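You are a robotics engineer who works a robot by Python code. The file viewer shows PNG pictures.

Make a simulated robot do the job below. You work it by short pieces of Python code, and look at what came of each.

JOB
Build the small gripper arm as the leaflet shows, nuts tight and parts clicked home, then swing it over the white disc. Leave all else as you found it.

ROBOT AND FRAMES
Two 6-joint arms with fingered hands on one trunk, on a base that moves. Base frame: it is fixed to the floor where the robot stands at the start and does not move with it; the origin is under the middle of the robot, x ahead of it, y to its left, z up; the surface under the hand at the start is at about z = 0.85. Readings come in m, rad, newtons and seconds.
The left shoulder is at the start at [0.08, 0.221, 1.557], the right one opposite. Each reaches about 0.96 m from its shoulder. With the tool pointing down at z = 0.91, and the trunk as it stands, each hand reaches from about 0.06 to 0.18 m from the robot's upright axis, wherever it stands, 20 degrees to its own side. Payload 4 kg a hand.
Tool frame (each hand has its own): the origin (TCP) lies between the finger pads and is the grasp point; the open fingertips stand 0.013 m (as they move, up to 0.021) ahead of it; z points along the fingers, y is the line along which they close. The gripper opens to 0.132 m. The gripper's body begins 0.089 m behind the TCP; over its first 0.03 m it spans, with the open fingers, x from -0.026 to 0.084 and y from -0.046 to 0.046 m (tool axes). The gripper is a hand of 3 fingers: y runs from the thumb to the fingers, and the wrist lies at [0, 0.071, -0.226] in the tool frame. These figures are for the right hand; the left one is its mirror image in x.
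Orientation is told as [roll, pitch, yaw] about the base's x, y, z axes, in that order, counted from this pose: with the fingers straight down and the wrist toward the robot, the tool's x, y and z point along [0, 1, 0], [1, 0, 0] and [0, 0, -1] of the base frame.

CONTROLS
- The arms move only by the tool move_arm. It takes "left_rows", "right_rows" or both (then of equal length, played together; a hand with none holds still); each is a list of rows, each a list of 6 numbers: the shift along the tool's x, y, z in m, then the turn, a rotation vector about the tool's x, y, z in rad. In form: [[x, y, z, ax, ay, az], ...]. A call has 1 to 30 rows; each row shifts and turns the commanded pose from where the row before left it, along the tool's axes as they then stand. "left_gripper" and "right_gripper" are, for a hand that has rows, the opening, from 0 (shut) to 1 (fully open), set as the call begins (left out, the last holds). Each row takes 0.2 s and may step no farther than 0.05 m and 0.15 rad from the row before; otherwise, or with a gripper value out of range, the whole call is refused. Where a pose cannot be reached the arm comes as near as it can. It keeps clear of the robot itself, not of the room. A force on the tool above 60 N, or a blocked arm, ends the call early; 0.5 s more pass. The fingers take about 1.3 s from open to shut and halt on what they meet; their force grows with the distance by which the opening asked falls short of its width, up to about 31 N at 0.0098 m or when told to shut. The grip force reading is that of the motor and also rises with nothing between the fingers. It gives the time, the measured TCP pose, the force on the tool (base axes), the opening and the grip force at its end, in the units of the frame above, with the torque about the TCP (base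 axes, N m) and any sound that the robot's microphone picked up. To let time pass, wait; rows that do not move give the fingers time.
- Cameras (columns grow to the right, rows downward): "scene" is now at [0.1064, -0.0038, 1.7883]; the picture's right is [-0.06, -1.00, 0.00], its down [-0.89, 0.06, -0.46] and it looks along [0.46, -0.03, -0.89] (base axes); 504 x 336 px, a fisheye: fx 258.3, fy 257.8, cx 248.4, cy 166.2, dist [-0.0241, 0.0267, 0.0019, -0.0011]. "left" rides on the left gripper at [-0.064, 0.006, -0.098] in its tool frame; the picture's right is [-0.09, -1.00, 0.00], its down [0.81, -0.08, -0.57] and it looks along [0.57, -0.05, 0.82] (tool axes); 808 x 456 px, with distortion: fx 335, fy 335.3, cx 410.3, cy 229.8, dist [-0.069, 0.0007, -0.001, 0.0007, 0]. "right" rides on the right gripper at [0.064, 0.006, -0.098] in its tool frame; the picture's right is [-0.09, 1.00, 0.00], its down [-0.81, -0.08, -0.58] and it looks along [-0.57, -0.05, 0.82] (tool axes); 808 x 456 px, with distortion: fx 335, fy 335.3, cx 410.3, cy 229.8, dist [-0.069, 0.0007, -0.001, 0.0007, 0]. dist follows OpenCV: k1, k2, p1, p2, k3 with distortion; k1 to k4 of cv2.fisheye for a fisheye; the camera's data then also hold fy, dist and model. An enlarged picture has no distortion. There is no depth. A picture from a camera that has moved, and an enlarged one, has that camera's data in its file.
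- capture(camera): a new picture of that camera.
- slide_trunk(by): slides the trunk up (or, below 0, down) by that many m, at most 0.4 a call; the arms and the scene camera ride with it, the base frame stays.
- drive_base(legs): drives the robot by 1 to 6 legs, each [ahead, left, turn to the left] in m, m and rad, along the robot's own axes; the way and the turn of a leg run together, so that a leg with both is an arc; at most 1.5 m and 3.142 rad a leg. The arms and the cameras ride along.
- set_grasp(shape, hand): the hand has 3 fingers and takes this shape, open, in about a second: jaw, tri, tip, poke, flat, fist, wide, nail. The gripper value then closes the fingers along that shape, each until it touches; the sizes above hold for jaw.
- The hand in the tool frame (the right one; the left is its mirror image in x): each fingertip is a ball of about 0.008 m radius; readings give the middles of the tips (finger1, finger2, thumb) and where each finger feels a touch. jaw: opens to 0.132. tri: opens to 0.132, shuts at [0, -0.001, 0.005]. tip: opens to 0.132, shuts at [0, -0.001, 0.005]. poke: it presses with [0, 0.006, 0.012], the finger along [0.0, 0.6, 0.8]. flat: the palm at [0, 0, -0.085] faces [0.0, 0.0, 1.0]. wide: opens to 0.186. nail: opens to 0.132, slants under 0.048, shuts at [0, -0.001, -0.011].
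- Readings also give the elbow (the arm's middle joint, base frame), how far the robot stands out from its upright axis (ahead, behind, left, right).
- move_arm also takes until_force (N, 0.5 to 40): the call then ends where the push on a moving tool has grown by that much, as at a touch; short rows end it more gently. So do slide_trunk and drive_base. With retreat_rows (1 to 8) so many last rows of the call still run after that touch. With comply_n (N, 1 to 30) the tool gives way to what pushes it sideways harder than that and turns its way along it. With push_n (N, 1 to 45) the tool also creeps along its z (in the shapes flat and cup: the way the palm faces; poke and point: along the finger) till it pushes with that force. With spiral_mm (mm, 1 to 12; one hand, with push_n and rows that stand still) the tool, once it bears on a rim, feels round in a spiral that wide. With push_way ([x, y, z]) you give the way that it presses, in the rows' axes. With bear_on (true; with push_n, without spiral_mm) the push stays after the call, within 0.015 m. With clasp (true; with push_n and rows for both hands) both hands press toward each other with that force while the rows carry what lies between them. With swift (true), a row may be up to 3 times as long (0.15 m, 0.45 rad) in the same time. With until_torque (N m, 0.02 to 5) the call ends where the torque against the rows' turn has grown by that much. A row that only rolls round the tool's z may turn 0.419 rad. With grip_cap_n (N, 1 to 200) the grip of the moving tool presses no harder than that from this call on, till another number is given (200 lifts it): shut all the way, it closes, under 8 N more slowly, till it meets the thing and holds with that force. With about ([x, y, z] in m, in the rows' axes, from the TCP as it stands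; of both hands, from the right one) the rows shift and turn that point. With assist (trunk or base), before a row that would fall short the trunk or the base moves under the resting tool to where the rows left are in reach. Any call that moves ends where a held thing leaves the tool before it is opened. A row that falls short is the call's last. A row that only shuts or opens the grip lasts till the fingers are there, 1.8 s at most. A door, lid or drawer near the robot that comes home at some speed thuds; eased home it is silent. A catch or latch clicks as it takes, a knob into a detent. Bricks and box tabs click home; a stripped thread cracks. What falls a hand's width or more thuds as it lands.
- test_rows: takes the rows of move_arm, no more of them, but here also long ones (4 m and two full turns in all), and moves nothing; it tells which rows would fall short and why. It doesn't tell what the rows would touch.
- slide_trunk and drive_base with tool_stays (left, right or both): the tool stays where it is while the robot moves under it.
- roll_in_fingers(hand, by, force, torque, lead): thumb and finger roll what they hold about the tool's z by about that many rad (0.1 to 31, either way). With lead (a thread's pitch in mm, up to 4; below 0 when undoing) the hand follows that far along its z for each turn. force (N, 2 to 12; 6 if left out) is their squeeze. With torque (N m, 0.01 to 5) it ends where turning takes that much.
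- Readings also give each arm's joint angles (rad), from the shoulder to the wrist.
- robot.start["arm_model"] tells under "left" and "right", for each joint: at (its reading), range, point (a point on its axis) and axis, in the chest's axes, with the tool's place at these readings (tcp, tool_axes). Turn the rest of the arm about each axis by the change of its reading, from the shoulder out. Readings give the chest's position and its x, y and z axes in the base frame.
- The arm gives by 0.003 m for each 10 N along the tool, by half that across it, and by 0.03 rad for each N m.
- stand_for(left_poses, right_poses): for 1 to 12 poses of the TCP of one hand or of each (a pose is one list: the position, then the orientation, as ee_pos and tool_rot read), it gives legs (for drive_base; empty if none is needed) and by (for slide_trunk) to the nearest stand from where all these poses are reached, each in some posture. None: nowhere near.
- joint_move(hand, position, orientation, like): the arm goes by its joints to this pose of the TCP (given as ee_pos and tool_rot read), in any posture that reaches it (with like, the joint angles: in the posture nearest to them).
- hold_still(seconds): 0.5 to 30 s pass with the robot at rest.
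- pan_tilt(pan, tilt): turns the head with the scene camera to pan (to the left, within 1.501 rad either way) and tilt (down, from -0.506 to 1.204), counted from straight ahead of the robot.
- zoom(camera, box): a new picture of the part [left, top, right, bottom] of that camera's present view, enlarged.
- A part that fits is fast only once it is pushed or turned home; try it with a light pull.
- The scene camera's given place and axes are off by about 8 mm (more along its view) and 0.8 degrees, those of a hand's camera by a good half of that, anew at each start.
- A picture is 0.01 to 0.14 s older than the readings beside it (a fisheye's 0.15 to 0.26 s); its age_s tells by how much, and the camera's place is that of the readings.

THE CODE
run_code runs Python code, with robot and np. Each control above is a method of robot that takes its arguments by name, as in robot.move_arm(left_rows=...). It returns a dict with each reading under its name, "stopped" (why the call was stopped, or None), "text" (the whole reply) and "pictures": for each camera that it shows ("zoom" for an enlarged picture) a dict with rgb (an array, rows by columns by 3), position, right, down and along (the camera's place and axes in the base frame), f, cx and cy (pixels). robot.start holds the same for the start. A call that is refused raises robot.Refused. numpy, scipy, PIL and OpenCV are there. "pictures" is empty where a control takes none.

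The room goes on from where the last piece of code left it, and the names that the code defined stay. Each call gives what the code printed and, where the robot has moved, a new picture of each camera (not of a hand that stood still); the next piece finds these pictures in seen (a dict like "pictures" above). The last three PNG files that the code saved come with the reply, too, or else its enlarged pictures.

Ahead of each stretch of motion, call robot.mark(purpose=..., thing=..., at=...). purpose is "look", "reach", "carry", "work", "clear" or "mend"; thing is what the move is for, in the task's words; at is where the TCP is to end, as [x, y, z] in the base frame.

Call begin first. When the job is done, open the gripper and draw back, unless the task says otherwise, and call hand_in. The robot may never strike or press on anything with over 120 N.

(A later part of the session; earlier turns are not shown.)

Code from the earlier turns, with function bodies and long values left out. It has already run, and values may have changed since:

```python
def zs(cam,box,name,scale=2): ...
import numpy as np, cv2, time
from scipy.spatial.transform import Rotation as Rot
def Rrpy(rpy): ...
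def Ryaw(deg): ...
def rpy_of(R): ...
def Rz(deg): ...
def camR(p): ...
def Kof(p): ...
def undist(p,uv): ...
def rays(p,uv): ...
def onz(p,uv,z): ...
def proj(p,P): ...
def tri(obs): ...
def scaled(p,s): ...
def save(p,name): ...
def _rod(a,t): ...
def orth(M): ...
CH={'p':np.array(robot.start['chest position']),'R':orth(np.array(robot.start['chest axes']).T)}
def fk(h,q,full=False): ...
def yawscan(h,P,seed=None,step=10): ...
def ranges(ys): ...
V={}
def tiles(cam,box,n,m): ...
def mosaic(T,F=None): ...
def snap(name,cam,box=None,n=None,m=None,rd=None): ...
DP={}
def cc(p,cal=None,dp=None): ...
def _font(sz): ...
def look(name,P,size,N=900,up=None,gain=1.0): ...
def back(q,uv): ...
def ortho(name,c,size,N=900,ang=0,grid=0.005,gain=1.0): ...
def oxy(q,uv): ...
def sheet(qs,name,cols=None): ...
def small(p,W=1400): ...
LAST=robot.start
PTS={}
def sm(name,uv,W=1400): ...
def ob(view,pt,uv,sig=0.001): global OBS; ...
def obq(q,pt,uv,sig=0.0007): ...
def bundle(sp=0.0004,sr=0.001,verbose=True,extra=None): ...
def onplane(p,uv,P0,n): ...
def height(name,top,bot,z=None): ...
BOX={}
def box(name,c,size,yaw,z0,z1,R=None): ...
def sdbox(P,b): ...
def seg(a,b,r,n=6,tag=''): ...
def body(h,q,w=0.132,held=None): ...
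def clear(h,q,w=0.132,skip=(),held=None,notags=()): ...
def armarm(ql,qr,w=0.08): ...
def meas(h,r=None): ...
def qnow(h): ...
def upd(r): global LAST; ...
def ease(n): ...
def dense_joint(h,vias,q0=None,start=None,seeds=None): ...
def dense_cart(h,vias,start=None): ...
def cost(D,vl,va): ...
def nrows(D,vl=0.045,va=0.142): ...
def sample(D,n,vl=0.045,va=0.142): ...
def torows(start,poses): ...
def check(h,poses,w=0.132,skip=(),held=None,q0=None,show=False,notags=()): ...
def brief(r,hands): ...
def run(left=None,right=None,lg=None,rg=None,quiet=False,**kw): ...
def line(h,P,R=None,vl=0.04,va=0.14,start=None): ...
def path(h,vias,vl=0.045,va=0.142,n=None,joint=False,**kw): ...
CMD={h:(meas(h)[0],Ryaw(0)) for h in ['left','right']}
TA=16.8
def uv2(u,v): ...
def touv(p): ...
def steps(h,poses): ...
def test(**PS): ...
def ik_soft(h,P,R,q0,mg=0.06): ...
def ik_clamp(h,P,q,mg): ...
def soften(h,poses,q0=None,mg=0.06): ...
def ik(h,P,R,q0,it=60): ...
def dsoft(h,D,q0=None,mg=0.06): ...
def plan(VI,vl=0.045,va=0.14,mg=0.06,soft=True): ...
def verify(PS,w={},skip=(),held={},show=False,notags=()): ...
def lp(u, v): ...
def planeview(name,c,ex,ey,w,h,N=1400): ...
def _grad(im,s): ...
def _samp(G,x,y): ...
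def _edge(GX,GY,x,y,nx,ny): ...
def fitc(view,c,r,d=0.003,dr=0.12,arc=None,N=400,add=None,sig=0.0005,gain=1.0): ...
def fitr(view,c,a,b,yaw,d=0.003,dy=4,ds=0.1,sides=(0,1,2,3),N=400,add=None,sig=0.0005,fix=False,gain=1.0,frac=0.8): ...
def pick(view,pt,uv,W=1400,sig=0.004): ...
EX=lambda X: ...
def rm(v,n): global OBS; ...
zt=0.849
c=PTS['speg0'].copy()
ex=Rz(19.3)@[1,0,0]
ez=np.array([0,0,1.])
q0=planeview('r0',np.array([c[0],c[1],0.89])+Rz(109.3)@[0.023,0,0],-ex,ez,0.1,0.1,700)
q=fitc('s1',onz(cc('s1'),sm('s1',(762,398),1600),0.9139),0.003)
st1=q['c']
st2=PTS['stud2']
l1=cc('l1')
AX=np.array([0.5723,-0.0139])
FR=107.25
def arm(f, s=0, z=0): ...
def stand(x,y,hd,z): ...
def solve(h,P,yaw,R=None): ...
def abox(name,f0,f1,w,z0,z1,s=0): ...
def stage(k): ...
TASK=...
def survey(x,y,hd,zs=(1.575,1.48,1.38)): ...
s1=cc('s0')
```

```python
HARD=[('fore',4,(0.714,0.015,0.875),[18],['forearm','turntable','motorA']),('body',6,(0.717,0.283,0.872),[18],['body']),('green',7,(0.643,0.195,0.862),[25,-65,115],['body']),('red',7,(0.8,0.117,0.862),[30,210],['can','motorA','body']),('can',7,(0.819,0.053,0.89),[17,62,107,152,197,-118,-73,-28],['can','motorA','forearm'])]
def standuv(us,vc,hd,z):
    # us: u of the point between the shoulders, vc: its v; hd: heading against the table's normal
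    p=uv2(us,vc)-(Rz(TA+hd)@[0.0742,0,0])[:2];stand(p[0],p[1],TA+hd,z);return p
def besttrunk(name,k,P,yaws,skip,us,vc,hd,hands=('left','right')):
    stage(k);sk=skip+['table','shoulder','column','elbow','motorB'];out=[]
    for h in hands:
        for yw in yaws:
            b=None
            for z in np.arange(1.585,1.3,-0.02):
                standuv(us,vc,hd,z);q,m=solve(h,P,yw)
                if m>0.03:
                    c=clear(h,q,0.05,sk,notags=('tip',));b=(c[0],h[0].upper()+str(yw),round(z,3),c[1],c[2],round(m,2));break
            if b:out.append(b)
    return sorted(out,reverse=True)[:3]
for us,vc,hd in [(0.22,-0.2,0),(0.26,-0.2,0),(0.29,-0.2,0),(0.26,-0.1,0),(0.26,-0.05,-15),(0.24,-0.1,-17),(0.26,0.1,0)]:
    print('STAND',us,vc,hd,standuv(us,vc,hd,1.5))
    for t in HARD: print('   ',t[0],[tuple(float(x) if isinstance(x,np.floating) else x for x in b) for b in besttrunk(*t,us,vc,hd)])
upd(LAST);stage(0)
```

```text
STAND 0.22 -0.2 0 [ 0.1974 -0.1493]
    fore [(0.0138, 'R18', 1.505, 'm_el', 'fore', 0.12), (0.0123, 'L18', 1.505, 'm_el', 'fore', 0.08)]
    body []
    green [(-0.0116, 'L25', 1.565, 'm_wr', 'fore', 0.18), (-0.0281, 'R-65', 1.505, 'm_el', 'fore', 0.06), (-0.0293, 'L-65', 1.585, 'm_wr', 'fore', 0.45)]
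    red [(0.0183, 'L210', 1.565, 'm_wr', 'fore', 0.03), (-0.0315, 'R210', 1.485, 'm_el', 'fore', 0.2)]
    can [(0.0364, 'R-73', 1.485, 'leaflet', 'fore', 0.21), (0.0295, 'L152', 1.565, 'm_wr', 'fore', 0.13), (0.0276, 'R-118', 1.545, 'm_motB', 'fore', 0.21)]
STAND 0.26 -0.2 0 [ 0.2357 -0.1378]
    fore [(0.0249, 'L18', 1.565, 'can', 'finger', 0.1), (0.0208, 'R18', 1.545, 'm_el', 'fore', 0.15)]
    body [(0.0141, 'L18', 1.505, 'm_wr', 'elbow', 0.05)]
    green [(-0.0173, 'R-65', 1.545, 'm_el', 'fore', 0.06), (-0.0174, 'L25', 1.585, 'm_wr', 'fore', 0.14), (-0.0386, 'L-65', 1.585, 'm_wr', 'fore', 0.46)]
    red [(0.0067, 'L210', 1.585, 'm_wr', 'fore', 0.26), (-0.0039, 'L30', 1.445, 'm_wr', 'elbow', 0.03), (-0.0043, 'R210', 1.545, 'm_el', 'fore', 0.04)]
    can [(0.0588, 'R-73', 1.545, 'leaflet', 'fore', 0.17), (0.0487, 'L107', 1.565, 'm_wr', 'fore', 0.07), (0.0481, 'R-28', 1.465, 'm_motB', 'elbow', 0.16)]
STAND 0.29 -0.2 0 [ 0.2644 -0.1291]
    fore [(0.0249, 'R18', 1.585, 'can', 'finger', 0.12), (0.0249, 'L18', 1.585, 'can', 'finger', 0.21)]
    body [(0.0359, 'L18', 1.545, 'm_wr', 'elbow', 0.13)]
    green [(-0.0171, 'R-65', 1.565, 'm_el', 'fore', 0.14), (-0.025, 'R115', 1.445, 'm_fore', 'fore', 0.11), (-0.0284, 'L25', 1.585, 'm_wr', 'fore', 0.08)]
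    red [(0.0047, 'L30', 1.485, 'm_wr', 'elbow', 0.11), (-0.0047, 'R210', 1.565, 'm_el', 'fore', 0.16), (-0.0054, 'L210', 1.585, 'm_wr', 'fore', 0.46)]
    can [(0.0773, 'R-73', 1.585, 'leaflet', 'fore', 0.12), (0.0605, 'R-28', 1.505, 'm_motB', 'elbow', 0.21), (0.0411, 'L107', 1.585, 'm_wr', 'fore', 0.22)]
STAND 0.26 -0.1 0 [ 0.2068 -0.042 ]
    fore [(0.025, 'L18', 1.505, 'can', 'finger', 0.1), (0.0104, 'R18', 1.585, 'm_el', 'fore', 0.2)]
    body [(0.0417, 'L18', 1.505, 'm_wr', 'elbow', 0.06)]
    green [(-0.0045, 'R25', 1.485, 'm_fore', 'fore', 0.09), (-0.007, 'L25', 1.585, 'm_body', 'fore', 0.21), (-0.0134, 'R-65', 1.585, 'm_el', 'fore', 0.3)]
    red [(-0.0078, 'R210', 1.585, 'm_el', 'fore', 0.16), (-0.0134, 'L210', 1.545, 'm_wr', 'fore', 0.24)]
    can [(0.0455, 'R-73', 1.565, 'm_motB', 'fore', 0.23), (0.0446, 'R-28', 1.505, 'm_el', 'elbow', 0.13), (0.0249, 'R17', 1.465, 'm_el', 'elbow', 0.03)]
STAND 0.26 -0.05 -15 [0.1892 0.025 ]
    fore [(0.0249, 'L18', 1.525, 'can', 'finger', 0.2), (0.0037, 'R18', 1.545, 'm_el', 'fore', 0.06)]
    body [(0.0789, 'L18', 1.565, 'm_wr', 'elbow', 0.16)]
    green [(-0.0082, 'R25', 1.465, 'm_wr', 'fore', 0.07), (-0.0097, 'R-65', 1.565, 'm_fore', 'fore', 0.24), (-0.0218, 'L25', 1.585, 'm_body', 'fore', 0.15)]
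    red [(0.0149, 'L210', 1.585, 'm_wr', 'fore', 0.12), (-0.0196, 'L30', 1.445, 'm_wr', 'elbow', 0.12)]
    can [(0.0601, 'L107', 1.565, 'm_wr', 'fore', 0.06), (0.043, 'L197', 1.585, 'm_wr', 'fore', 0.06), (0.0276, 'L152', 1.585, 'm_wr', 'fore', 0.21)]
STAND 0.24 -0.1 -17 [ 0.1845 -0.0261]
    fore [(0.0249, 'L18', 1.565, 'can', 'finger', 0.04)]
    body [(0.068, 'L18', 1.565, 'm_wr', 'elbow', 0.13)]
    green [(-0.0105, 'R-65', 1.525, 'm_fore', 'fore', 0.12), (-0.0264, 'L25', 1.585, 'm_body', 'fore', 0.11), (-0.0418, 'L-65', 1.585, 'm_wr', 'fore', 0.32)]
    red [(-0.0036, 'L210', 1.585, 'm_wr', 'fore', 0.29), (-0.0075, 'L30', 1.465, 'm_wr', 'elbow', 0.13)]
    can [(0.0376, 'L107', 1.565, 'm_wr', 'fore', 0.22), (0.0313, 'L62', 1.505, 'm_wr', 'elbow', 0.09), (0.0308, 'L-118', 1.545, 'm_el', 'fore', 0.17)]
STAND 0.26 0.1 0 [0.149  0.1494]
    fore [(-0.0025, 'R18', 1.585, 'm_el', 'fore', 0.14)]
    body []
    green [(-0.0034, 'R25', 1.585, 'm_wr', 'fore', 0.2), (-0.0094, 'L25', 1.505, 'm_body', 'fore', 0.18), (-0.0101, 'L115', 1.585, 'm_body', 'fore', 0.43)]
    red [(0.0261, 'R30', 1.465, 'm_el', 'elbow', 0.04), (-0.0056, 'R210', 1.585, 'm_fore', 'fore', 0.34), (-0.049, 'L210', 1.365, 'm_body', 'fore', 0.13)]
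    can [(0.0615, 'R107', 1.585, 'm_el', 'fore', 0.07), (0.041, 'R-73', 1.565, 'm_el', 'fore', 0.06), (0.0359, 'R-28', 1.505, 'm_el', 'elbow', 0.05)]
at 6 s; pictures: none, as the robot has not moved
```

```python
t0=time.time()
for FR in [125,135,142]:
  for us,vc,hd in [(0.26,-0.1,0),(0.26,-0.05,-15),(0.23,-0.05,-15),(0.23,0.03,-17)]:
    print('FR',FR,'STAND',us,vc,hd,standuv(us,vc,hd,1.5))
    for t in HARD[1:]: print('   ',t[0],[tuple(float(x) if isinstance(x,np.floating) else x for x in b) for b in besttrunk(t[0],t[1],t[2],t[3][:5],t[4],us,vc,hd,hands=('left',))][:2])
FR=107.25;upd(LAST);stage(0);print(time.time()-t0)
```

```text
FR 125 STAND 0.26 -0.1 0 [ 0.2068 -0.042 ]
    body [(0.049, 'L18', 1.505, 'm_wr', 'elbow', 0.06)]
    green [(0.0332, 'L25', 1.585, 'm_body', 'fore', 0.21), (-0.0185, 'L-65', 1.585, 'm_body', 'fore', 0.38)]
    red [(0.0058, 'L210', 1.545, 'm_wr', 'fore', 0.24)]
    can [(0.0451, 'L152', 1.565, 'm_wr', 'fore', 0.12), (0.0261, 'L197', 1.545, 'm_wr', 'fore', 0.22)]
FR 125 STAND 0.26 -0.05 -15 [0.1892 0.025 ]
    body [(0.0898, 'L18', 1.565, 'm_wr', 'elbow', 0.16)]
    green [(0.0155, 'L25', 1.585, 'm_body', 'fore', 0.15), (-0.0156, 'L-65', 1.585, 'm_body', 'fore', 0.27)]
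    red [(0.0439, 'L210', 1.585, 'm_wr', 'fore', 0.12), (0.0214, 'L30', 1.445, 'm_body', 'elbow', 0.12)]
    can [(0.0772, 'L107', 1.565, 'm_wr', 'elbow', 0.06), (0.0624, 'L197', 1.585, 'm_wr', 'fore', 0.06)]
FR 125 STAND 0.23 -0.05 -15 [0.1605 0.0163]
    body [(0.0679, 'L18', 1.525, 'm_wr', 'elbow', 0.07)]
    green [(0.0282, 'L25', 1.585, 'm_body', 'fore', 0.2), (-0.0094, 'L-65', 1.585, 'm_wr', 'fore', 0.32)]
    red [(0.0146, 'L210', 1.545, 'm_wr', 'fore', 0.25), (0.0121, 'L30', 1.405, 'm_body', 'elbow', 0.09)]
    can [(0.0506, 'L152', 1.565, 'm_wr', 'fore', 0.15), (0.0432, 'L107', 1.525, 'm_wr', 'elbow', 0.12)]
FR 125 STAND 0.23 0.03 -17 [0.1373 0.0955]
    body [(0.0985, 'L18', 1.525, 'motorA', 'cam', 0.08)]
    green [(0.0426, 'L25', 1.585, 'motorA', 'cam', 0.2), (0.0195, 'L-65', 1.585, 'm_body', 'fore', 0.26)]
    red [(0.0184, 'L210', 1.505, 'm_body', 'elbow', 0.13)]
    can [(0.0193, 'L197', 1.485, 'm_wr', 'elbow', 0.12), (0.0183, 'L107', 1.465, 'm_body', 'elbow', 0.16)]
FR 135 STAND 0.26 -0.1 0 [ 0.2068 -0.042 ]
    body [(0.0687, 'L18', 1.505, 'm_wr', 'elbow', 0.06)]
    green [(0.0426, 'L25', 1.585, 'motorA', 'cam', 0.21), (0.0003, 'L-65', 1.585, 'm_wr', 'fore', 0.38)]
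    red [(0.0199, 'L210', 1.545, 'm_wr', 'elbow', 0.24)]
    can [(0.0601, 'L152', 1.565, 'm_wr', 'fore', 0.12), (0.032, 'L197', 1.545, 'm_wr', 'fore', 0.22)]
FR 135 STAND 0.26 -0.05 -15 [0.1892 0.025 ]
    body [(0.0985, 'L18', 1.565, 'motorA', 'cam', 0.16)]
    green [(0.0222, 'L25', 1.585, 'm_body', 'elbow', 0.15), (0.0083, 'L115', 1.585, 'm_body', 'fore', 0.89)]
    red [(0.0501, 'L30', 1.445, 'm_body', 'elbow', 0.12), (0.0497, 'L210', 1.585, 'forearm', 'finger', 0.12)]
    can [(0.0919, 'L107', 1.565, 'm_wr', 'elbow', 0.06), (0.0663, 'L62', 1.485, 'm_body', 'elbow', 0.1)]
FR 135 STAND 0.23 -0.05 -15 [0.1605 0.0163]
    body [(0.0877, 'L18', 1.525, 'm_wr', 'elbow', 0.07)]
    green [(0.0373, 'L25', 1.585, 'm_body', 'elbow', 0.2), (0.0118, 'L-65', 1.585, 'm_body', 'fore', 0.32)]
    red [(0.0409, 'L30', 1.405, 'm_body', 'elbow', 0.09), (0.0244, 'L210', 1.545, 'm_wr', 'elbow', 0.25)]
    can [(0.0617, 'L152', 1.565, 'm_wr', 'elbow', 0.15), (0.0581, 'L107', 1.525, 'm_wr', 'elbow', 0.12)]
FR 135 STAND 0.23 0.03 -17 [0.1373 0.0955]
    body [(0.0985, 'L18', 1.525, 'motorA', 'cam', 0.08)]
    green [(0.0449, 'L115', 1.585, 'm_body', 'fore', 0.76), (0.0426, 'L25', 1.585, 'motorA', 'cam', 0.2)]
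    red [(0.0322, 'L210', 1.505, 'm_body', 'elbow', 0.13)]
    can [(0.0497, 'L62', 1.365, 'm_body', 'elbow', 0.06), (0.0453, 'L107', 1.465, 'm_body', 'elbow', 0.16)]
FR 142 STAND 0.26 -0.1 0 [ 0.2068 -0.042 ]
    body [(0.0871, 'L18', 1.505, 'm_wr', 'elbow', 0.06)]
    green [(0.0426, 'L25', 1.585, 'motorA', 'cam', 0.21), (0.017, 'L-65', 1.585, 'm_body', 'fore', 0.38)]
    red [(0.0237, 'L210', 1.545, 'm_wr', 'elbow', 0.24)]
    can [(0.0651, 'L152', 1.565, 'm_wr', 'elbow', 0.12), (0.0354, 'L62', 1.425, 'm_wr', 'elbow', 0.1)]
FR 142 STAND 0.26 -0.05 -15 [0.1892 0.025 ]
    body [(0.0985, 'L18', 1.565, 'motorA', 'cam', 0.16)]
    green [(0.0398, 'L25', 1.585, 'm_body', 'elbow', 0.15), (0.033, 'L115', 1.585, 'm_body', 'fore', 0.89)]
    red [(0.0523, 'L30', 1.445, 'forearm', 'finger', 0.12), (0.0497, 'L210', 1.585, 'forearm', 'finger', 0.12)]
    can [(0.1043, 'L107', 1.565, 'm_wr', 'elbow', 0.06), (0.0816, 'L62', 1.485, 'm_wr', 'elbow', 0.1)]
FR 142 STAND 0.23 -0.05 -15 [0.1605 0.0163]
    body [(0.0985, 'L18', 1.525, 'motorA', 'cam', 0.07)]
    green [(0.0426, 'L25', 1.585, 'motorA', 'cam', 0.2), (0.0298, 'L115', 1.585, 'm_body', 'fore', 0.83)]
    red [(0.0523, 'L30', 1.405, 'forearm', 'finger', 0.09), (0.0339, 'L210', 1.545, 'm_wr', 'elbow', 0.25)]
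    can [(0.0719, 'L107', 1.525, 'm_wr', 'elbow', 0.12), (0.071, 'L152', 1.565, 'm_wr', 'elbow', 0.15)]
FR 142 STAND 0.23 0.03 -17 [0.1373 0.0955]
    body [(0.0985, 'L18', 1.525, 'motorA', 'cam', 0.08)]
    green [(0.0453, 'L115', 1.585, 'motorA', 'finger', 0.76), (0.0426, 'L25', 1.585, 'motorA', 'cam', 0.2)]
    red [(0.0494, 'L210', 1.505, 'm_body', 'elbow', 0.13)]
    can [(0.0709, 'L62', 1.365, 'm_body', 'elbow', 0.06), (0.0668, 'L107', 1.465, 'm_body', 'elbow', 0.16)]
35.6570360660553
at 6 s; pictures: none, as the robot has not moved
```

```python
sheet([ortho('l0',[0.722,0.25,0.857],0.14,900,ang=17),ortho('l0',[0.636,0.21,0.864],0.09,900,ang=24.7)],'a.png')
sheet([ortho('s1',[0.722,0.25,0.857],0.14,900,ang=17),ortho('s1',[0.787,0.138,0.864],0.09,900,ang=33)],'b.png')
sheet([look('l0',[0.722,0.25,0.865],0.12,900,up=[0,0,1]),look('l0',[0.636,0.21,0.86],0.08,900,up=[0,0,1])],'c.png')
```

```text
at 6 s; pictures: a.png, b.png, c.png
```

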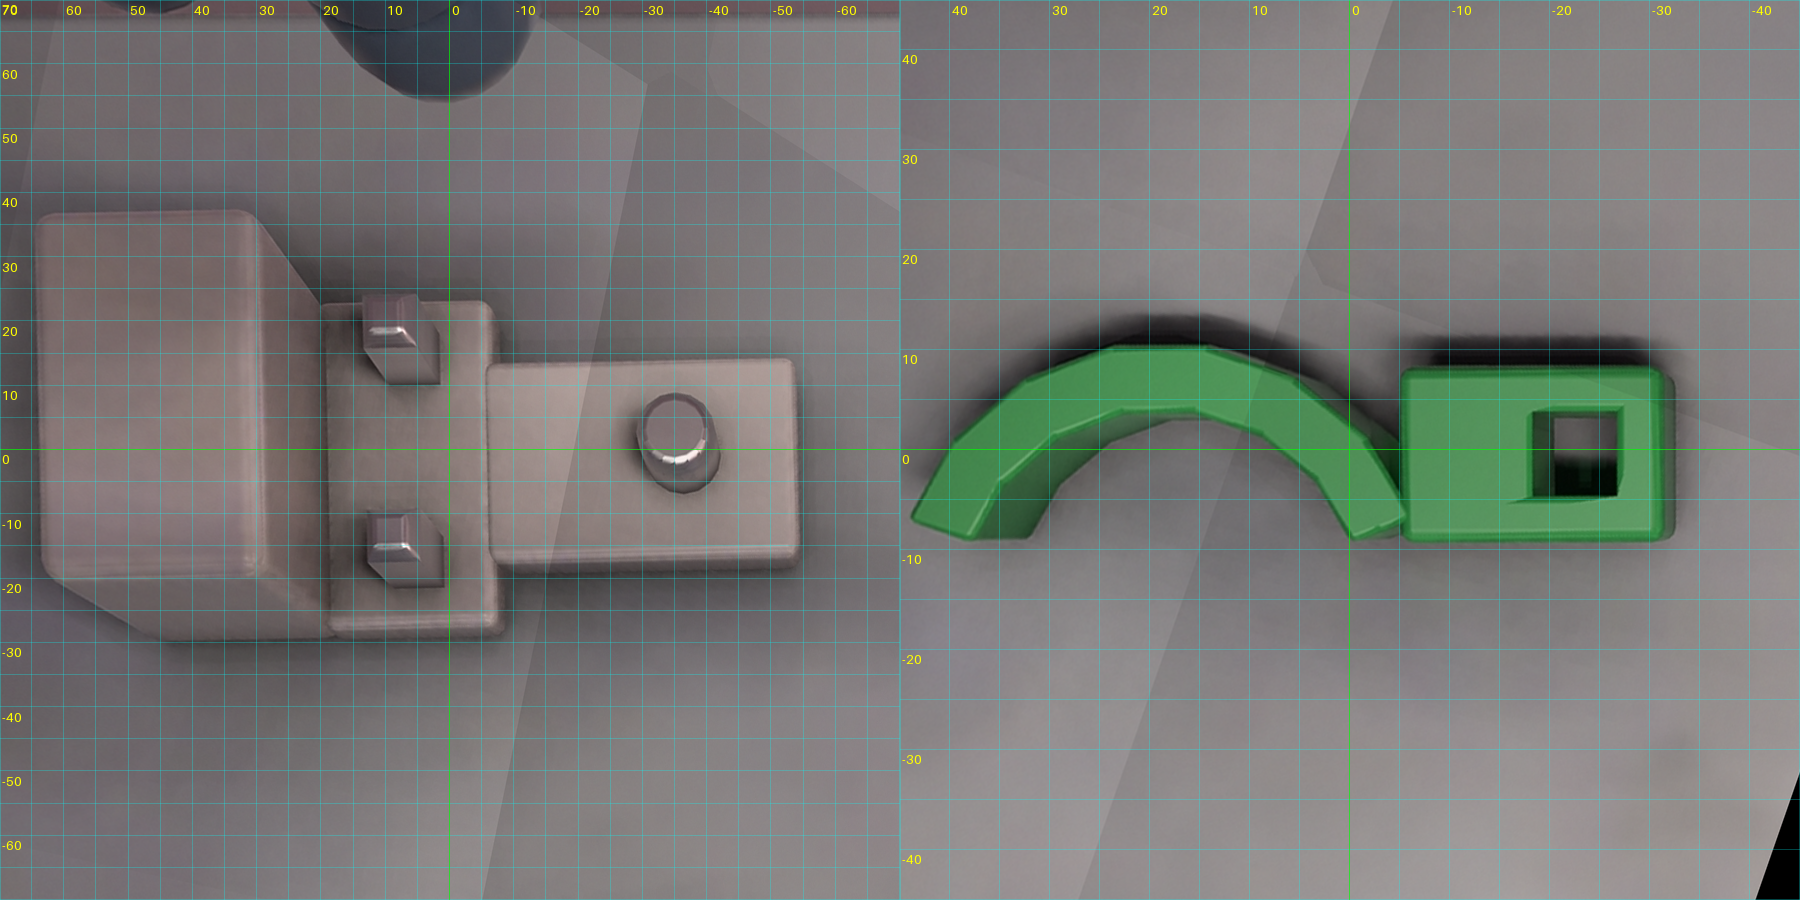

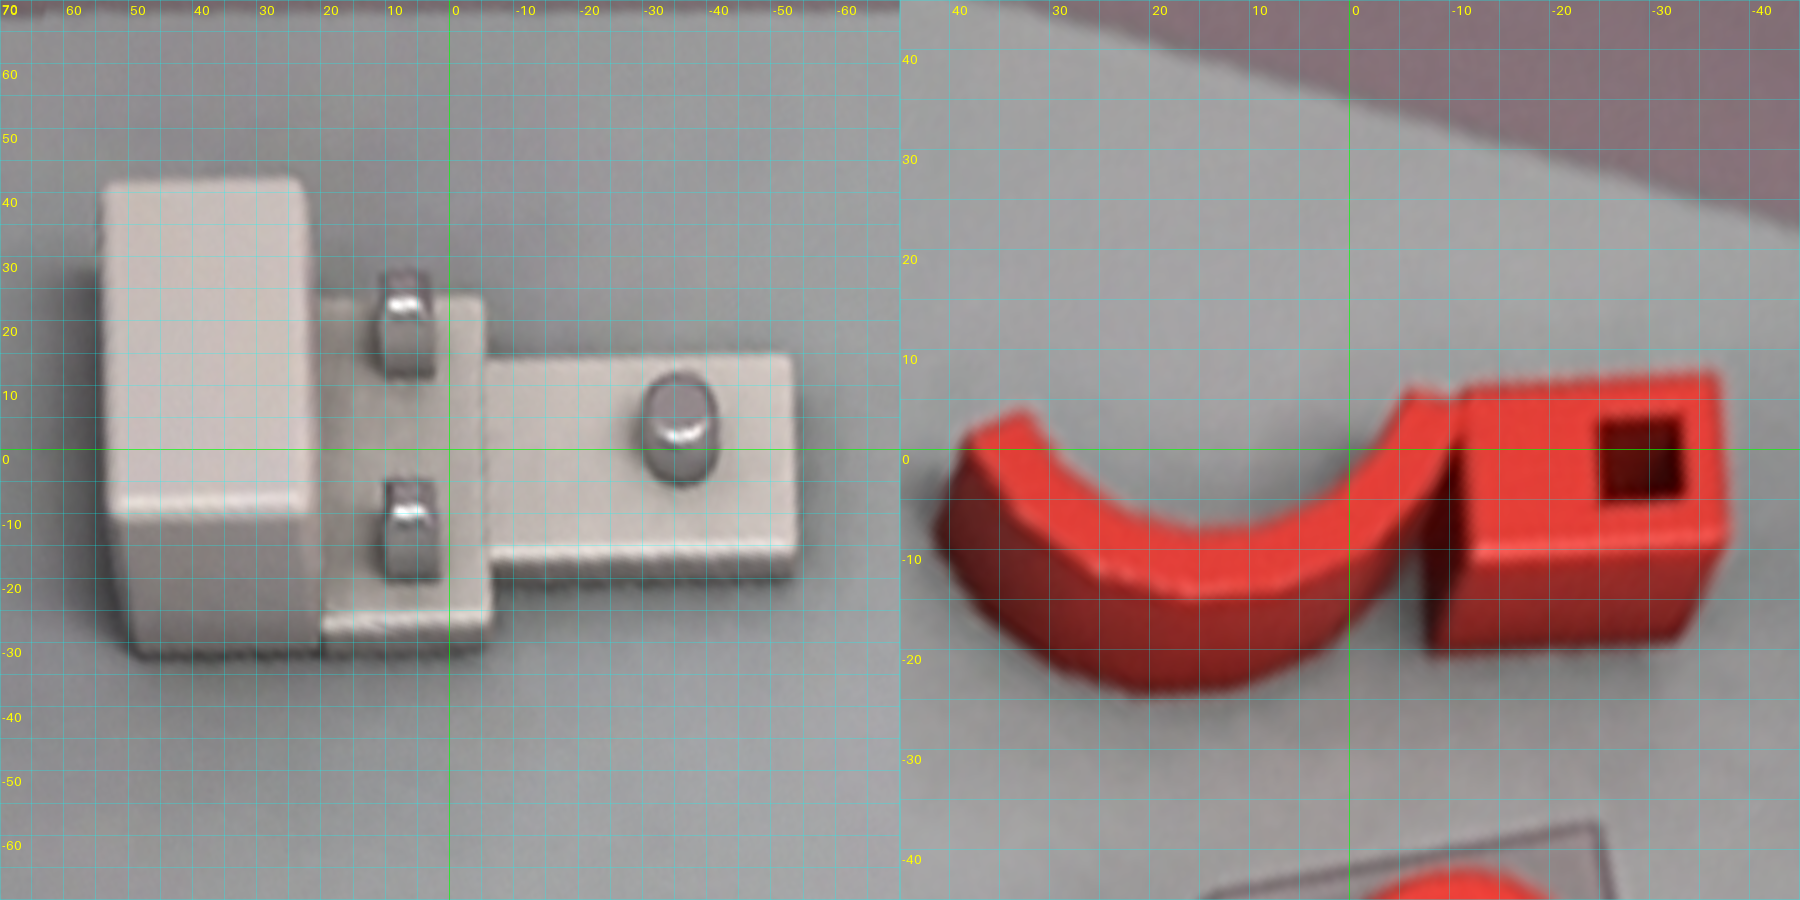

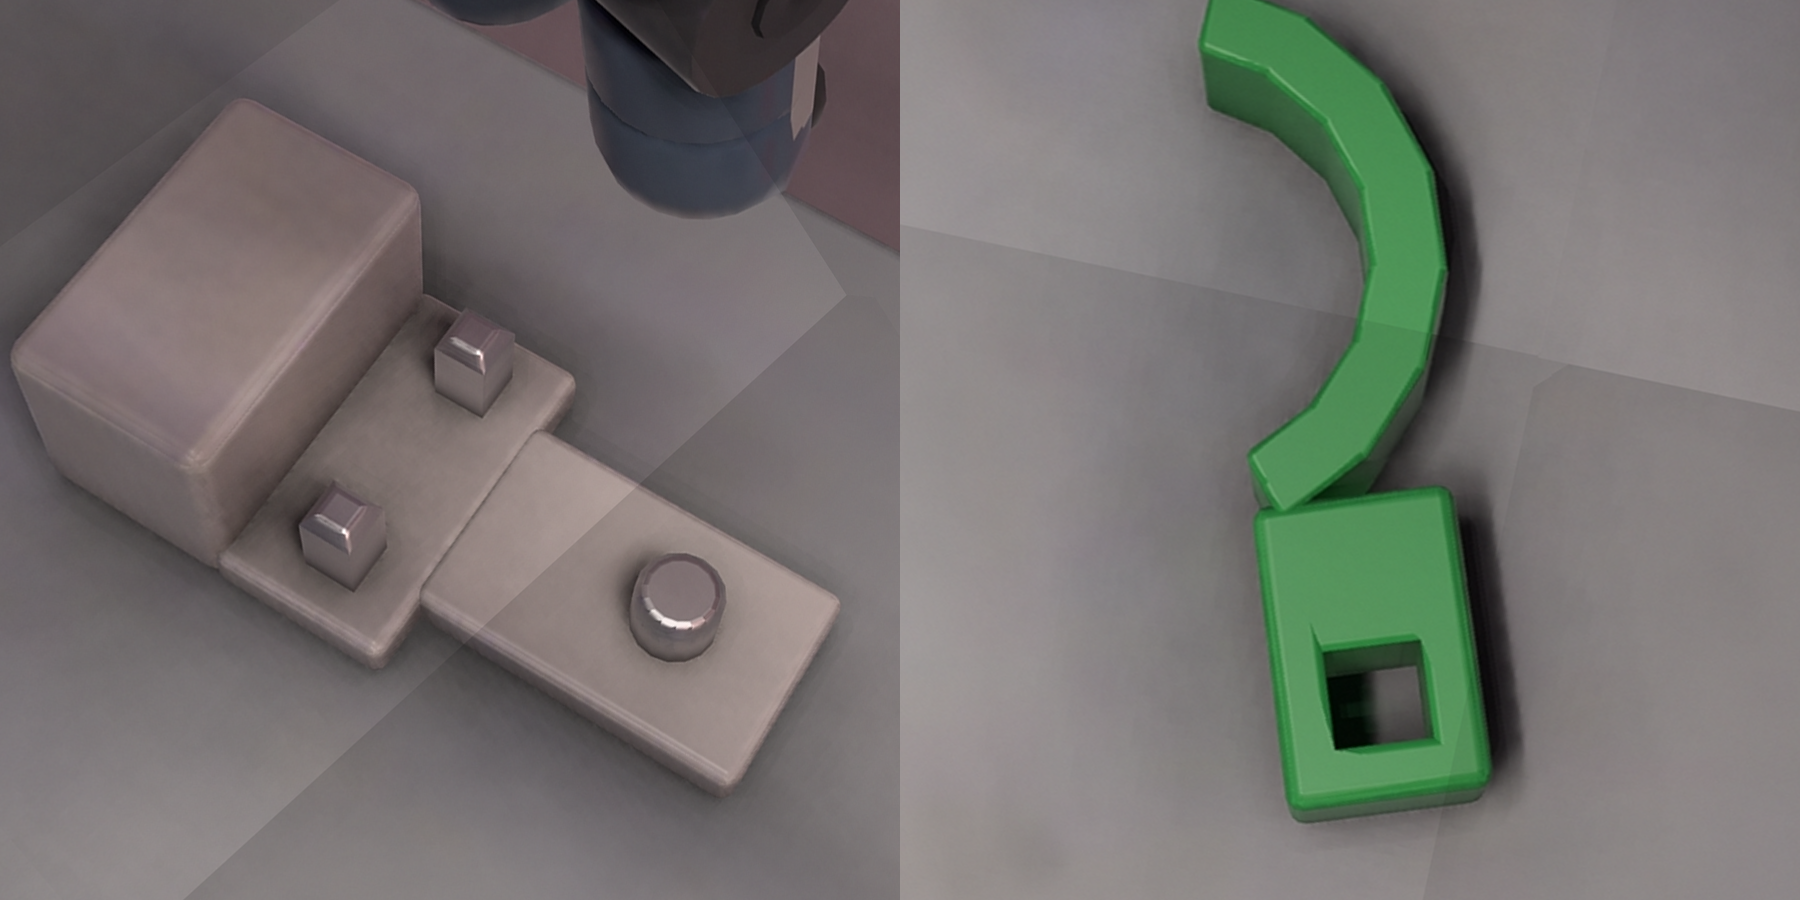

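```python
lib9=r'''
def mount(h):
    sx=1 if h=='right' else -1;a=np.arctan2(0.006,0.064);t=np.radians(35.13)
    hz=np.array([-sx*np.cos(a),-np.sin(a),0]);al=hz*np.sin(t)+np.array([0,0,np.cos(t)]);dn=hz*np.cos(t)-np.array([0,0,np.sin(t)])
    return np.array([sx*0.064,0.006,-0.098]),np.c_[np.cross(dn,al),dn,al]
def tcpcam(p,h=None,dp=True):
    if isinstance(p,str):p=V[p]
    h=h or p['cam'];m,M=mount(h);Rc=camR(p);pos=np.asarray(p['position'],float);d=DP.get(p.get('name')) if dp else None
    if d is not None:Rc=Rot.from_rotvec(d[:3]).as_matrix()@Rc;pos=pos+d[3:]
    R=Rc@M.T;return pos-R@m,R
def yawof(R): return np.degrees(rpy_of(R)[2])
def status(h):
    p=robot.capture(camera=h)['pictures'][h];P,R=tcpcam(p,h);Pm,Rm=meas(h)
    print(h,'cam tcp',P,np.degrees(rpy_of(R)).round(2),'| read',Pm,np.degrees(rpy_of(Rm)).round(2),'| cmd',CMD[h][0],np.degrees(rpy_of(CMD[h][1])).round(2),'| cam-cmd',((P-CMD[h][0])*1000).round(1),'read-cmd',((Pm-CMD[h][0])*1000).round(1))
    return P,R
def wait(h,n): return [CMD[h]]*n
'''
open('lib9.py','w').write(lib9); exec(lib9)
for k in ['r0','r1','l0','l1']: P,R=tcpcam(k,dp=False);print(k,P,np.degrees(rpy_of(R)))
status('right');status('left')
P,R=tcpcam('r1');off=P-CMD['right'][0];print(off)
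tgt=np.array([0.4701,-0.3609,0.917])
PS=plan({'right':[(tgt-off+[0,0,0.04],Ryaw(-160.6)),(tgt-off,Ryaw(-160.6))]},vl=0.025)
verify(PS,w={'right':0.08},skip=['shoulder'])
robot.mark(purpose='reach',thing='blue shoulder part (step 2)',at=tgt.tolist())
r=run(right=PS['right'],rg=0.6)
status('right')
snap('r2','right');save(small(V['r2']),'a.png')
```

```text
r0 [ 0.5846 -0.0911  0.9404] [-0.0242  0.0657 -0.1326]
r1 [ 0.4755 -0.3423  1.0106] [  -0.1723   -0.3043 -160.6053]
l0 [0.6433 0.2267 0.9849] [-0.0075  0.0871  0.0207]
l1 [0.3315 0.1858 0.962 ] [ -0.0324   0.0736 107.8143]
right cam tcp [ 0.4755 -0.3423  1.0106] [  -0.17   -0.3  -160.61] | read [ 0.4754 -0.3438  1.0123] [  -0.17   -0.11 -160.66] | cmd [ 0.476 -0.343  1.01 ] [   0.     0.  -160.5] | cam-cmd [-0.5  0.7  0.6] read-cmd [-0.6 -0.8  2.3]
left cam tcp [0.3315 0.1858 0.962 ] [ -0.03   0.07 107.81] | read [0.3304 0.1847 0.9612] [  0.06   0.   107.95] | cmd [0.335 0.185 0.96 ] [  0.   0. 108.] | cam-cmd [-3.5  0.8  2. ] read-cmd [-4.6 -0.3  1.2]
[-0.0004  0.0006  0.0002]
right 6 rows; joint margin 0.62, largest joint step 0.07 bad [] clearance (0.048, 'table', 'tip', 5) end q [ 0.46 -0.04  1.6   0.54 -1.11  2.21]
arm to arm 0.319 [(np.float64(0.0231), np.float64(0.0008))]
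every row is in reach

t=7.7 stopped: None {"right joints allow a turn about the tool's z of": [0.524, -1.571]}
  right [ 0.4682 -0.3618  0.9191] [  -0.17   -0.11 -160.66] err mm [-2.3 -0.3  2.3] F [-0.4, -0.2, 0.1] M [0.02, -0.01, 0.01] w 0.0781 grip 0.1 q [ 0.47 -0.05  1.63  0.54 -1.12  2.21] chest z 1.557
right cam tcp [ 0.469  -0.3612  0.9174] [  -0.12   -0.17 -160.61] | read [ 0.4682 -0.3618  0.9191] [  -0.17   -0.11 -160.66] | cmd [ 0.4705 -0.3615  0.9168] [   0.     0.  -160.6] | cam-cmd [-1.6  0.3  0.6] read-cmd [-2.3 -0.3  2.3]
at 8 s; pictures: scene, right, a.png
```

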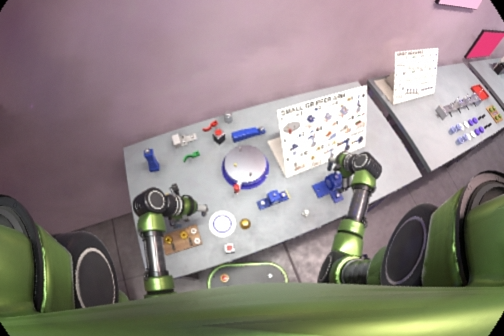

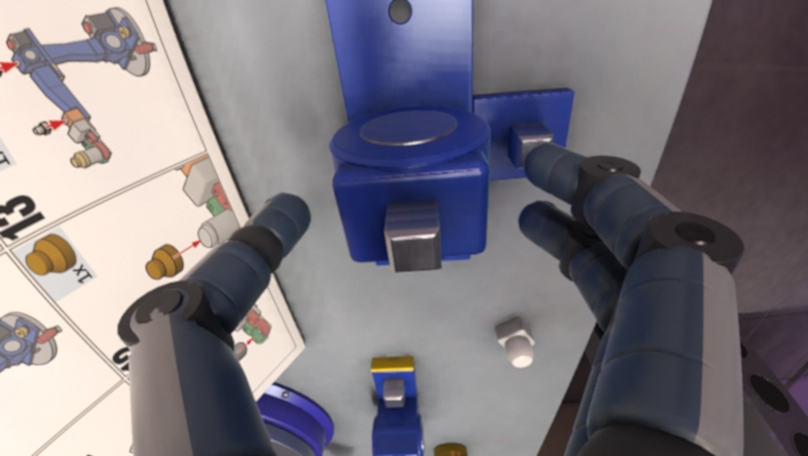

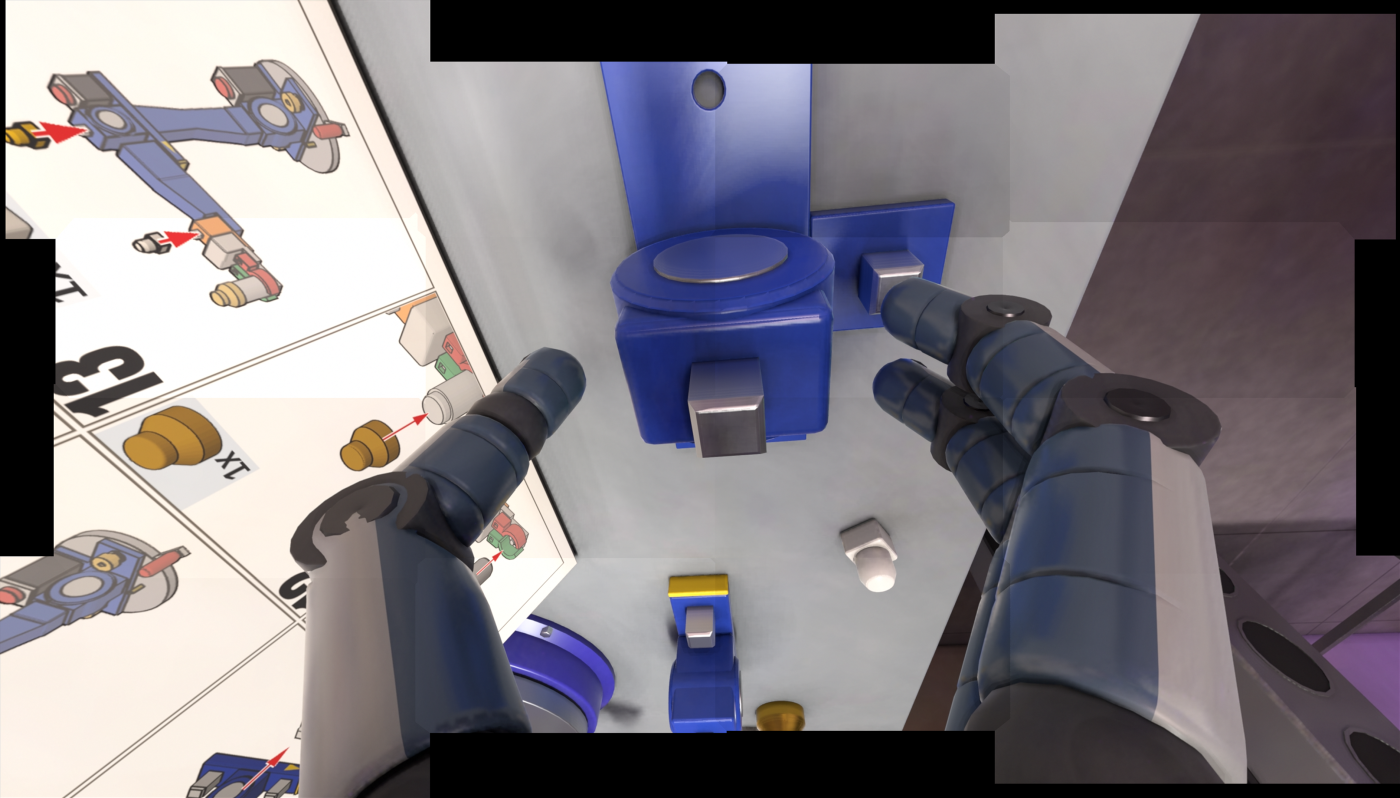

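```python
h2=2*np.r_[PTS['speg0'][:2],PTS['shole'][2]]-PTS['shole']
Q=[fitc('r2',h2,0.0046,add='shole2'),fitr('r2',PTS['speg0'],0.0125,0.0125,19,d=0.003),fitr('r2',PTS['epeg2'],0.0125,0.0125,18,d=0.003),ortho('r2',PTS['leafc'],0.02,400,grid=0.002),
   ortho('s1',PTS['leafc'],0.02,400,grid=0.002),ortho('r1',PTS['leafc'],0.02,400,grid=0.002),ortho('r0',PTS['leafc'],0.02,400,grid=0.002),fitr('r2',PTS['speg1'],0.0125,0.0125,19,d=0.002,sides=(0,3))]
sheet(Q,'a.png',4);print(h2,Q[0]['c'],Q[1]['c'],PTS['speg0'],Q[1]['a'],Q[1]['b'])
```

```text
[ 0.4899 -0.4175  0.8544] [ 0.4886 -0.4176  0.8544] [ 0.4685 -0.3599  0.9382] [ 0.4701 -0.3609  0.9382] 0.01255501582984879 0.012434257509061426
at 8 s; pictures: a.png
```

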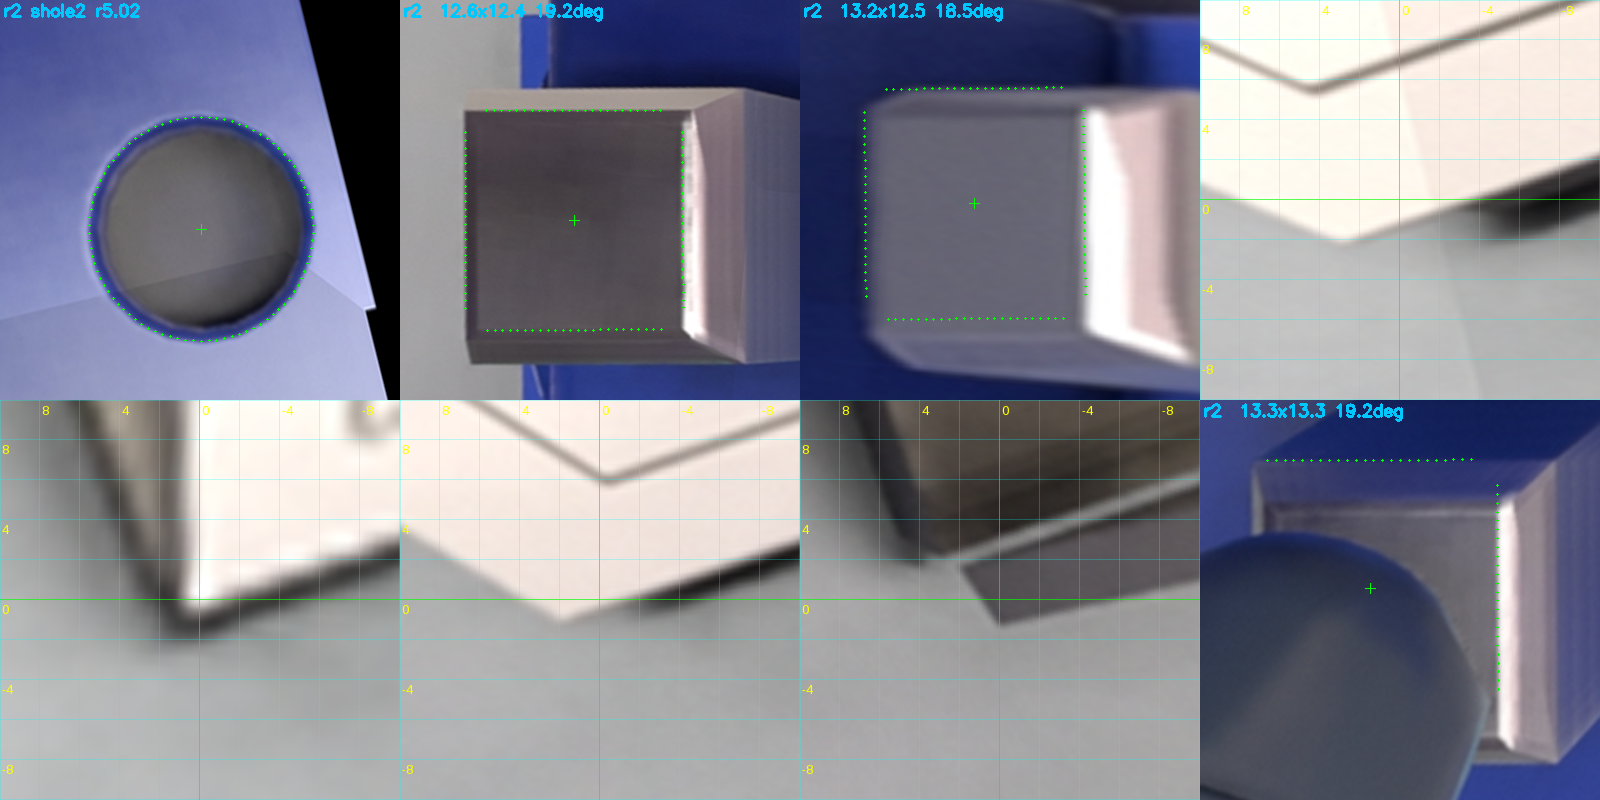

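```python
obq(Q[1],'speg0',(178,220),0.001);obq(Q[2],'epeg2',(178,217),0.001)
obq(Q[3],'leafc',(145,243),0.001);obq(Q[4],'leafc',(186,210),0.0006);obq(Q[5],'leafc',(162,220),0.001);obq(Q[6],'leafc',(200,224),0.001);rm('s0','leafc');rm('r1','stud2')
EX=lambda X:[(X['colb'][2]-X['leafc'][2]+0.001)/0.001]
bundle(extra=EX,sp=0.0007,sr=0.0015)
robot.mark(purpose='reach',thing='blue shoulder part (step 2)',at=[0.470,-0.361,0.917])
r=run(right=wait('right',1),rg=0.0)
print(r['right_fingertips']);status('right')
```

```text
scene [-10.4  -4.   -8.5  -4.5  -1.9 -16.2] +- [4.  4.  2.6 4.  3.8 4. ]
left [-0.1 -1.7 -3.2 -1.5 -3.5  2.8] +- [4.5 3.9 3.8 1.5 2.2 2.6]
right [ 2.7 -4.7 -2.  -0.9  1.8  0.7] +- [2.3 3.1 3.1 1.  1.9 2.6]
l0 [ 0.1  0.  -0.2  0.1 -0.1  0.1] {'colb': 0.44, 'ghole': 0.03, 'opeg': 0.11, 'rpeg': 0.0}
l1 [ 0.3  0.1  0.4 -0.  -0.  -0.3] {'nut1': 0.16, 'w1': 0.02, 'w2': 0.0, 'lid': 0.02, 'nut2': 0.01, 'disc': 0.01, 'epeg1': 0.12}
r0 [-0.3  0.4  1.4 -0.1 -0.   0.8] {'shole': 0.1, 'epeg1': 0.16, 'epeg0': 0.2, 'stud2': 0.01, 'leafc': 0.08}
r1 [-0.6  0.2 -1.3 -0.6  0.2 -0.6] {'shole': 0.04, 'disc': 0.04, 'epeg0': 0.28, 'epeg2': 0.16, 'speg0': 0.04, 'speg1': 0.05, 'leafc': 0.19}
r2 [ 0.  -0.3 -0.1  0.6 -0.1 -0.1] {'speg0': 0.01, 'epeg2': 0.06, 'leafc': 0.08}
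s0 [-0.   0.2 -0.   0.   0.1 -0.2] {'colb': 0.66, 'disc': 0.12, 'opeg': 0.1, 'w1': 0.08, 'w2': 0.05, 'epeg1': 0.08}
s1 [ 0.   0.1  0.2 -0.   0.   0.3] {'rpeg': 0.25, 'nut1': 0.41, 'w1': 0.2, 'w2': 0.05, 'lid': 0.23, 'nut2': 0.28, 'shole': 0.43, 'disc': 0.12, 'epeg1': 0.03, 'epeg0': 0.09, 'epeg2': 0.15, 'speg0': 0.21, 'speg1': 0.15, 'ghole': 0.13, 'stud2': 0.24, 'leafc': 0.36}
colb [0.5756 0.3536 0.8516] [1.6 2.3 3.3]
rpeg [0.7324 0.2152 0.8639] [4.5 3.1 9.9]
nut1 [0.2726 0.2922 0.8685] [2.  1.8 4. ]
w1 [0.311  0.1949 0.8563] [1.3 1.1 3.3]
w2 [0.2721 0.1812 0.8563] [1.3 1.1 3.2]
lid [ 0.3317 -0.0015  0.8744] [0.9 1.  3.2]
nut2 [0.293  0.23   0.8708] [1.4 1.2 3.3]
shole [ 0.4501 -0.3042  0.855 ] [0.7 0.8 3.1]
disc [0.3369 0.0853 0.8533] [1.  1.  3.2]
epeg1 [ 0.4065 -0.0715  0.877 ] [0.7 0.7 3.1]
epeg0 [ 0.4202 -0.1133  0.921 ] [0.7 0.7 3.1]
epeg2 [ 0.4339 -0.1546  0.8768] [0.6 0.6 3.1]
speg0 [ 0.4699 -0.3607  0.9387] [0.8 0.9 3.1]
speg1 [ 0.4171 -0.3789  0.873 ] [0.8 0.9 3.2]
ghole [0.6449 0.1891 0.8649] [1.4 1.5 4.4]
opeg [0.4616 0.4109 0.8751] [1.4 2.2 3.6]
stud2 [ 0.5148 -0.0318  0.9148] [0.7 0.8 3.2]
leafc [ 0.5128 -0.1778  0.8527] [0.5 0.6 3.1]
t=9.5 stopped: None {'left_mean force': [0.04, 0.09, 0.07], 'right_mean force': [0.18, 0.15, -0.2], 'right_touch': [[0.0125, 0.026, 0.0041], [-0.0111, 0.0263, 0.0046], [0.0001, -0.0262, 0.0038]], "right joints allow a turn about the tool's z of": [0.524, -1.571]}
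  right [ 0.4696 -0.3624  0.9179] [  -0.11   -0.34 -160.71] err mm [-0.9 -0.9  1.1] F [0.6, 0.7, 0.5] M [-0.06, 0.12, -0.01] w 0.0468 grip 30.8 q [ 0.47 -0.05  1.63  0.54 -1.12  2.21] chest z 1.5563
[[0.0121, 0.0313, 0.0055], [-0.0121, 0.031, 0.0047], [0.0001, -0.0306, 0.0031]]
right cam tcp [ 0.4695 -0.3612  0.9168] [  -0.05   -0.39 -160.57] | read [ 0.4696 -0.3624  0.9179] [  -0.11   -0.34 -160.71] | cmd [ 0.4705 -0.3615  0.9168] [   0.     0.  -160.6] | cam-cmd [-1.   0.3 -0. ] read-cmd [-0.9 -0.9  1.1]
at 10 s; pictures: scene, right
```

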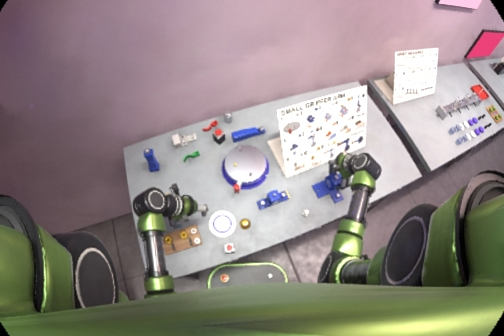

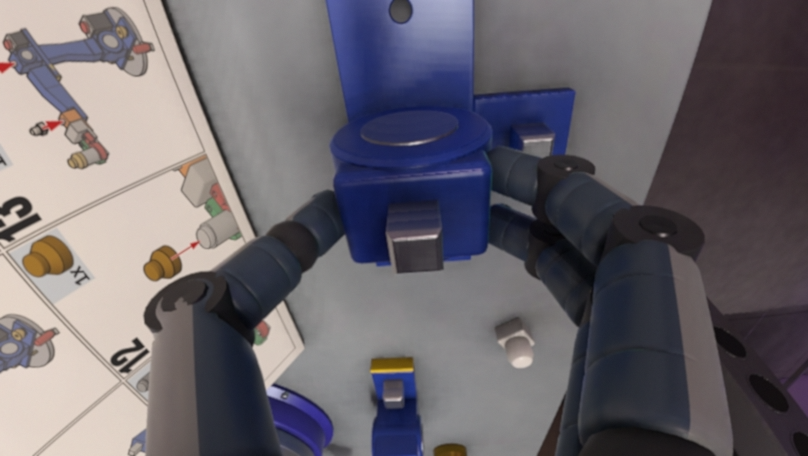

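```python
BOX['table']=(BOX['table'][0]*[1,1,0]+[0,0,0.825],BOX['table'][1],np.array([0.3135,0.65,0.025]))
HS=[([x,y,0.064],0.006) for x in(-0.075,0,0.075) for y in(-0.03,0.03)]+[([x,0.078,0.064],0.006) for x in(-0.022,0.022)]
tgt=arm(0,0,1.0)
PS=plan({'right':[([0.468,-0.359,0.975],Ryaw(-160)),([0.435,-0.23,1.02],Ryaw(-130)),([0.475,-0.075,1.025],Ryaw(-95)),(tgt+[-0.003,0,0],Ryaw(-72.75))]},vl=0.035,va=0.11)
verify(PS,held={'right':HS},skip=['shoulder','table'],show=True)
```

```text
0 [ 0.4705 -0.3615  0.9235] [   0.    0. -161.] [ 0.47 -0.04  1.63  0.54 -1.13  2.22] True 0.78 (0.0614, 'leaflet', 'held')
1 [ 0.47   -0.3611  0.9436] [   0.    0. -160.] [ 0.47 -0.05  1.7   0.52 -1.18  2.25] True 0.75 (0.065, 'leaflet', 'held')
2 [ 0.4679 -0.3589  0.9752] [   0.    0. -160.] [ 0.46 -0.05  1.79  0.51 -1.26  2.29] True 0.71 (0.0762, 'white', 'held')
3 [ 0.4591 -0.3371  0.9961] [   0.    0. -155.] [ 0.43 -0.08  1.88  0.53 -1.34  2.27] True 0.66 (0.0672, 'white', 'held')
4 [ 0.4507 -0.3113  1.0058] [   0.    0. -149.] [ 0.38 -0.11  1.94  0.55 -1.4   2.24] True 0.61 (0.0551, 'elbow', 'held')
5 [ 0.4436 -0.2854  1.0123] [   0.    0. -143.] [ 0.33 -0.13  1.98  0.57 -1.44  2.2 ] True 0.57 (0.0351, 'elbow', 'held')
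6 [ 0.438  -0.2595  1.0169] [   0.    0. -137.] [ 0.27 -0.15  2.01  0.58 -1.47  2.17] True 0.53 (0.0286, 'elbow', 'held')
7 [ 0.4351 -0.2334  1.0198] [   0.    0. -131.] [ 0.21 -0.15  2.02  0.6  -1.5   2.15] True 0.51 (0.0327, 'elbow', 'held')
8 [ 0.4362 -0.2063  1.0213] [   0.    0. -125.] [ 0.13 -0.15  2.02  0.61 -1.52  2.13] True 0.48 (0.0314, 'elbow', 'held')
9 [ 0.4401 -0.1778  1.0226] [   0.    0. -119.] [ 0.06 -0.12  2.    0.62 -1.54  2.11] True 0.47 (0.0296, 'elbow', 'held')
10 [ 0.4465 -0.149   1.0236] [   0.    0. -113.] [-0.02 -0.09  1.97  0.63 -1.56  2.09] True 0.45 (0.0309, 'elbow', 'held')
11 [ 0.4548 -0.1213  1.0244] [   0.    0. -107.] [-0.09 -0.04  1.93  0.64 -1.58  2.06] True 0.43 (0.0314, 'elbow', 'held')
12 [ 0.4647 -0.0958  1.0249] [   0.    0. -101.] [-0.15  0.01  1.87  0.65 -1.6   2.02] True 0.4 (0.0318, 'leaflet', 'held')
13 [ 0.4757 -0.0739  1.025 ] [  0.   0. -95.] [-0.19  0.06  1.81  0.67 -1.63  1.97] True 0.37 (0.032, 'elbow', 'held')
14 [ 0.4928 -0.0548  1.0221] [  0.   0. -89.] [-0.23  0.14  1.71  0.68 -1.66  1.9 ] True 0.35 (0.0291, 'elbow', 'held')
15 [ 0.5181 -0.0376  1.0153] [  0.   0. -83.] [-0.25  0.23  1.57  0.7  -1.67  1.81] True 0.34 (0.0259, 'elbow', 'held')
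16 [ 0.5455 -0.0238  1.0072] [  0.   0. -77.] [-0.26  0.33  1.41  0.7  -1.67  1.7 ] True 0.33 (0.0233, 'handle', 'held')
17 [ 0.5633 -0.0163  1.0018] [  0.   0. -74.] [-0.27  0.4   1.29  0.7  -1.67  1.63] True 0.34 (0.0204, 'handle', 'held')
18 [ 0.5693 -0.0139  1.    ] [  0.   0. -73.] [-0.27  0.42  1.25  0.7  -1.67  1.61] True 0.34 (0.0216, 'handle', 'held')
right 19 rows; joint margin 0.33, largest joint step 0.16 bad [] clearance (0.0204, 'handle', 'held', 17) end q [-0.27  0.42  1.25  0.7  -1.67  1.61]
arm to arm 0.1812 [(np.float64(0.0318), np.float64(0.1051))]
every row is in reach
at 10 s; pictures: scene
```

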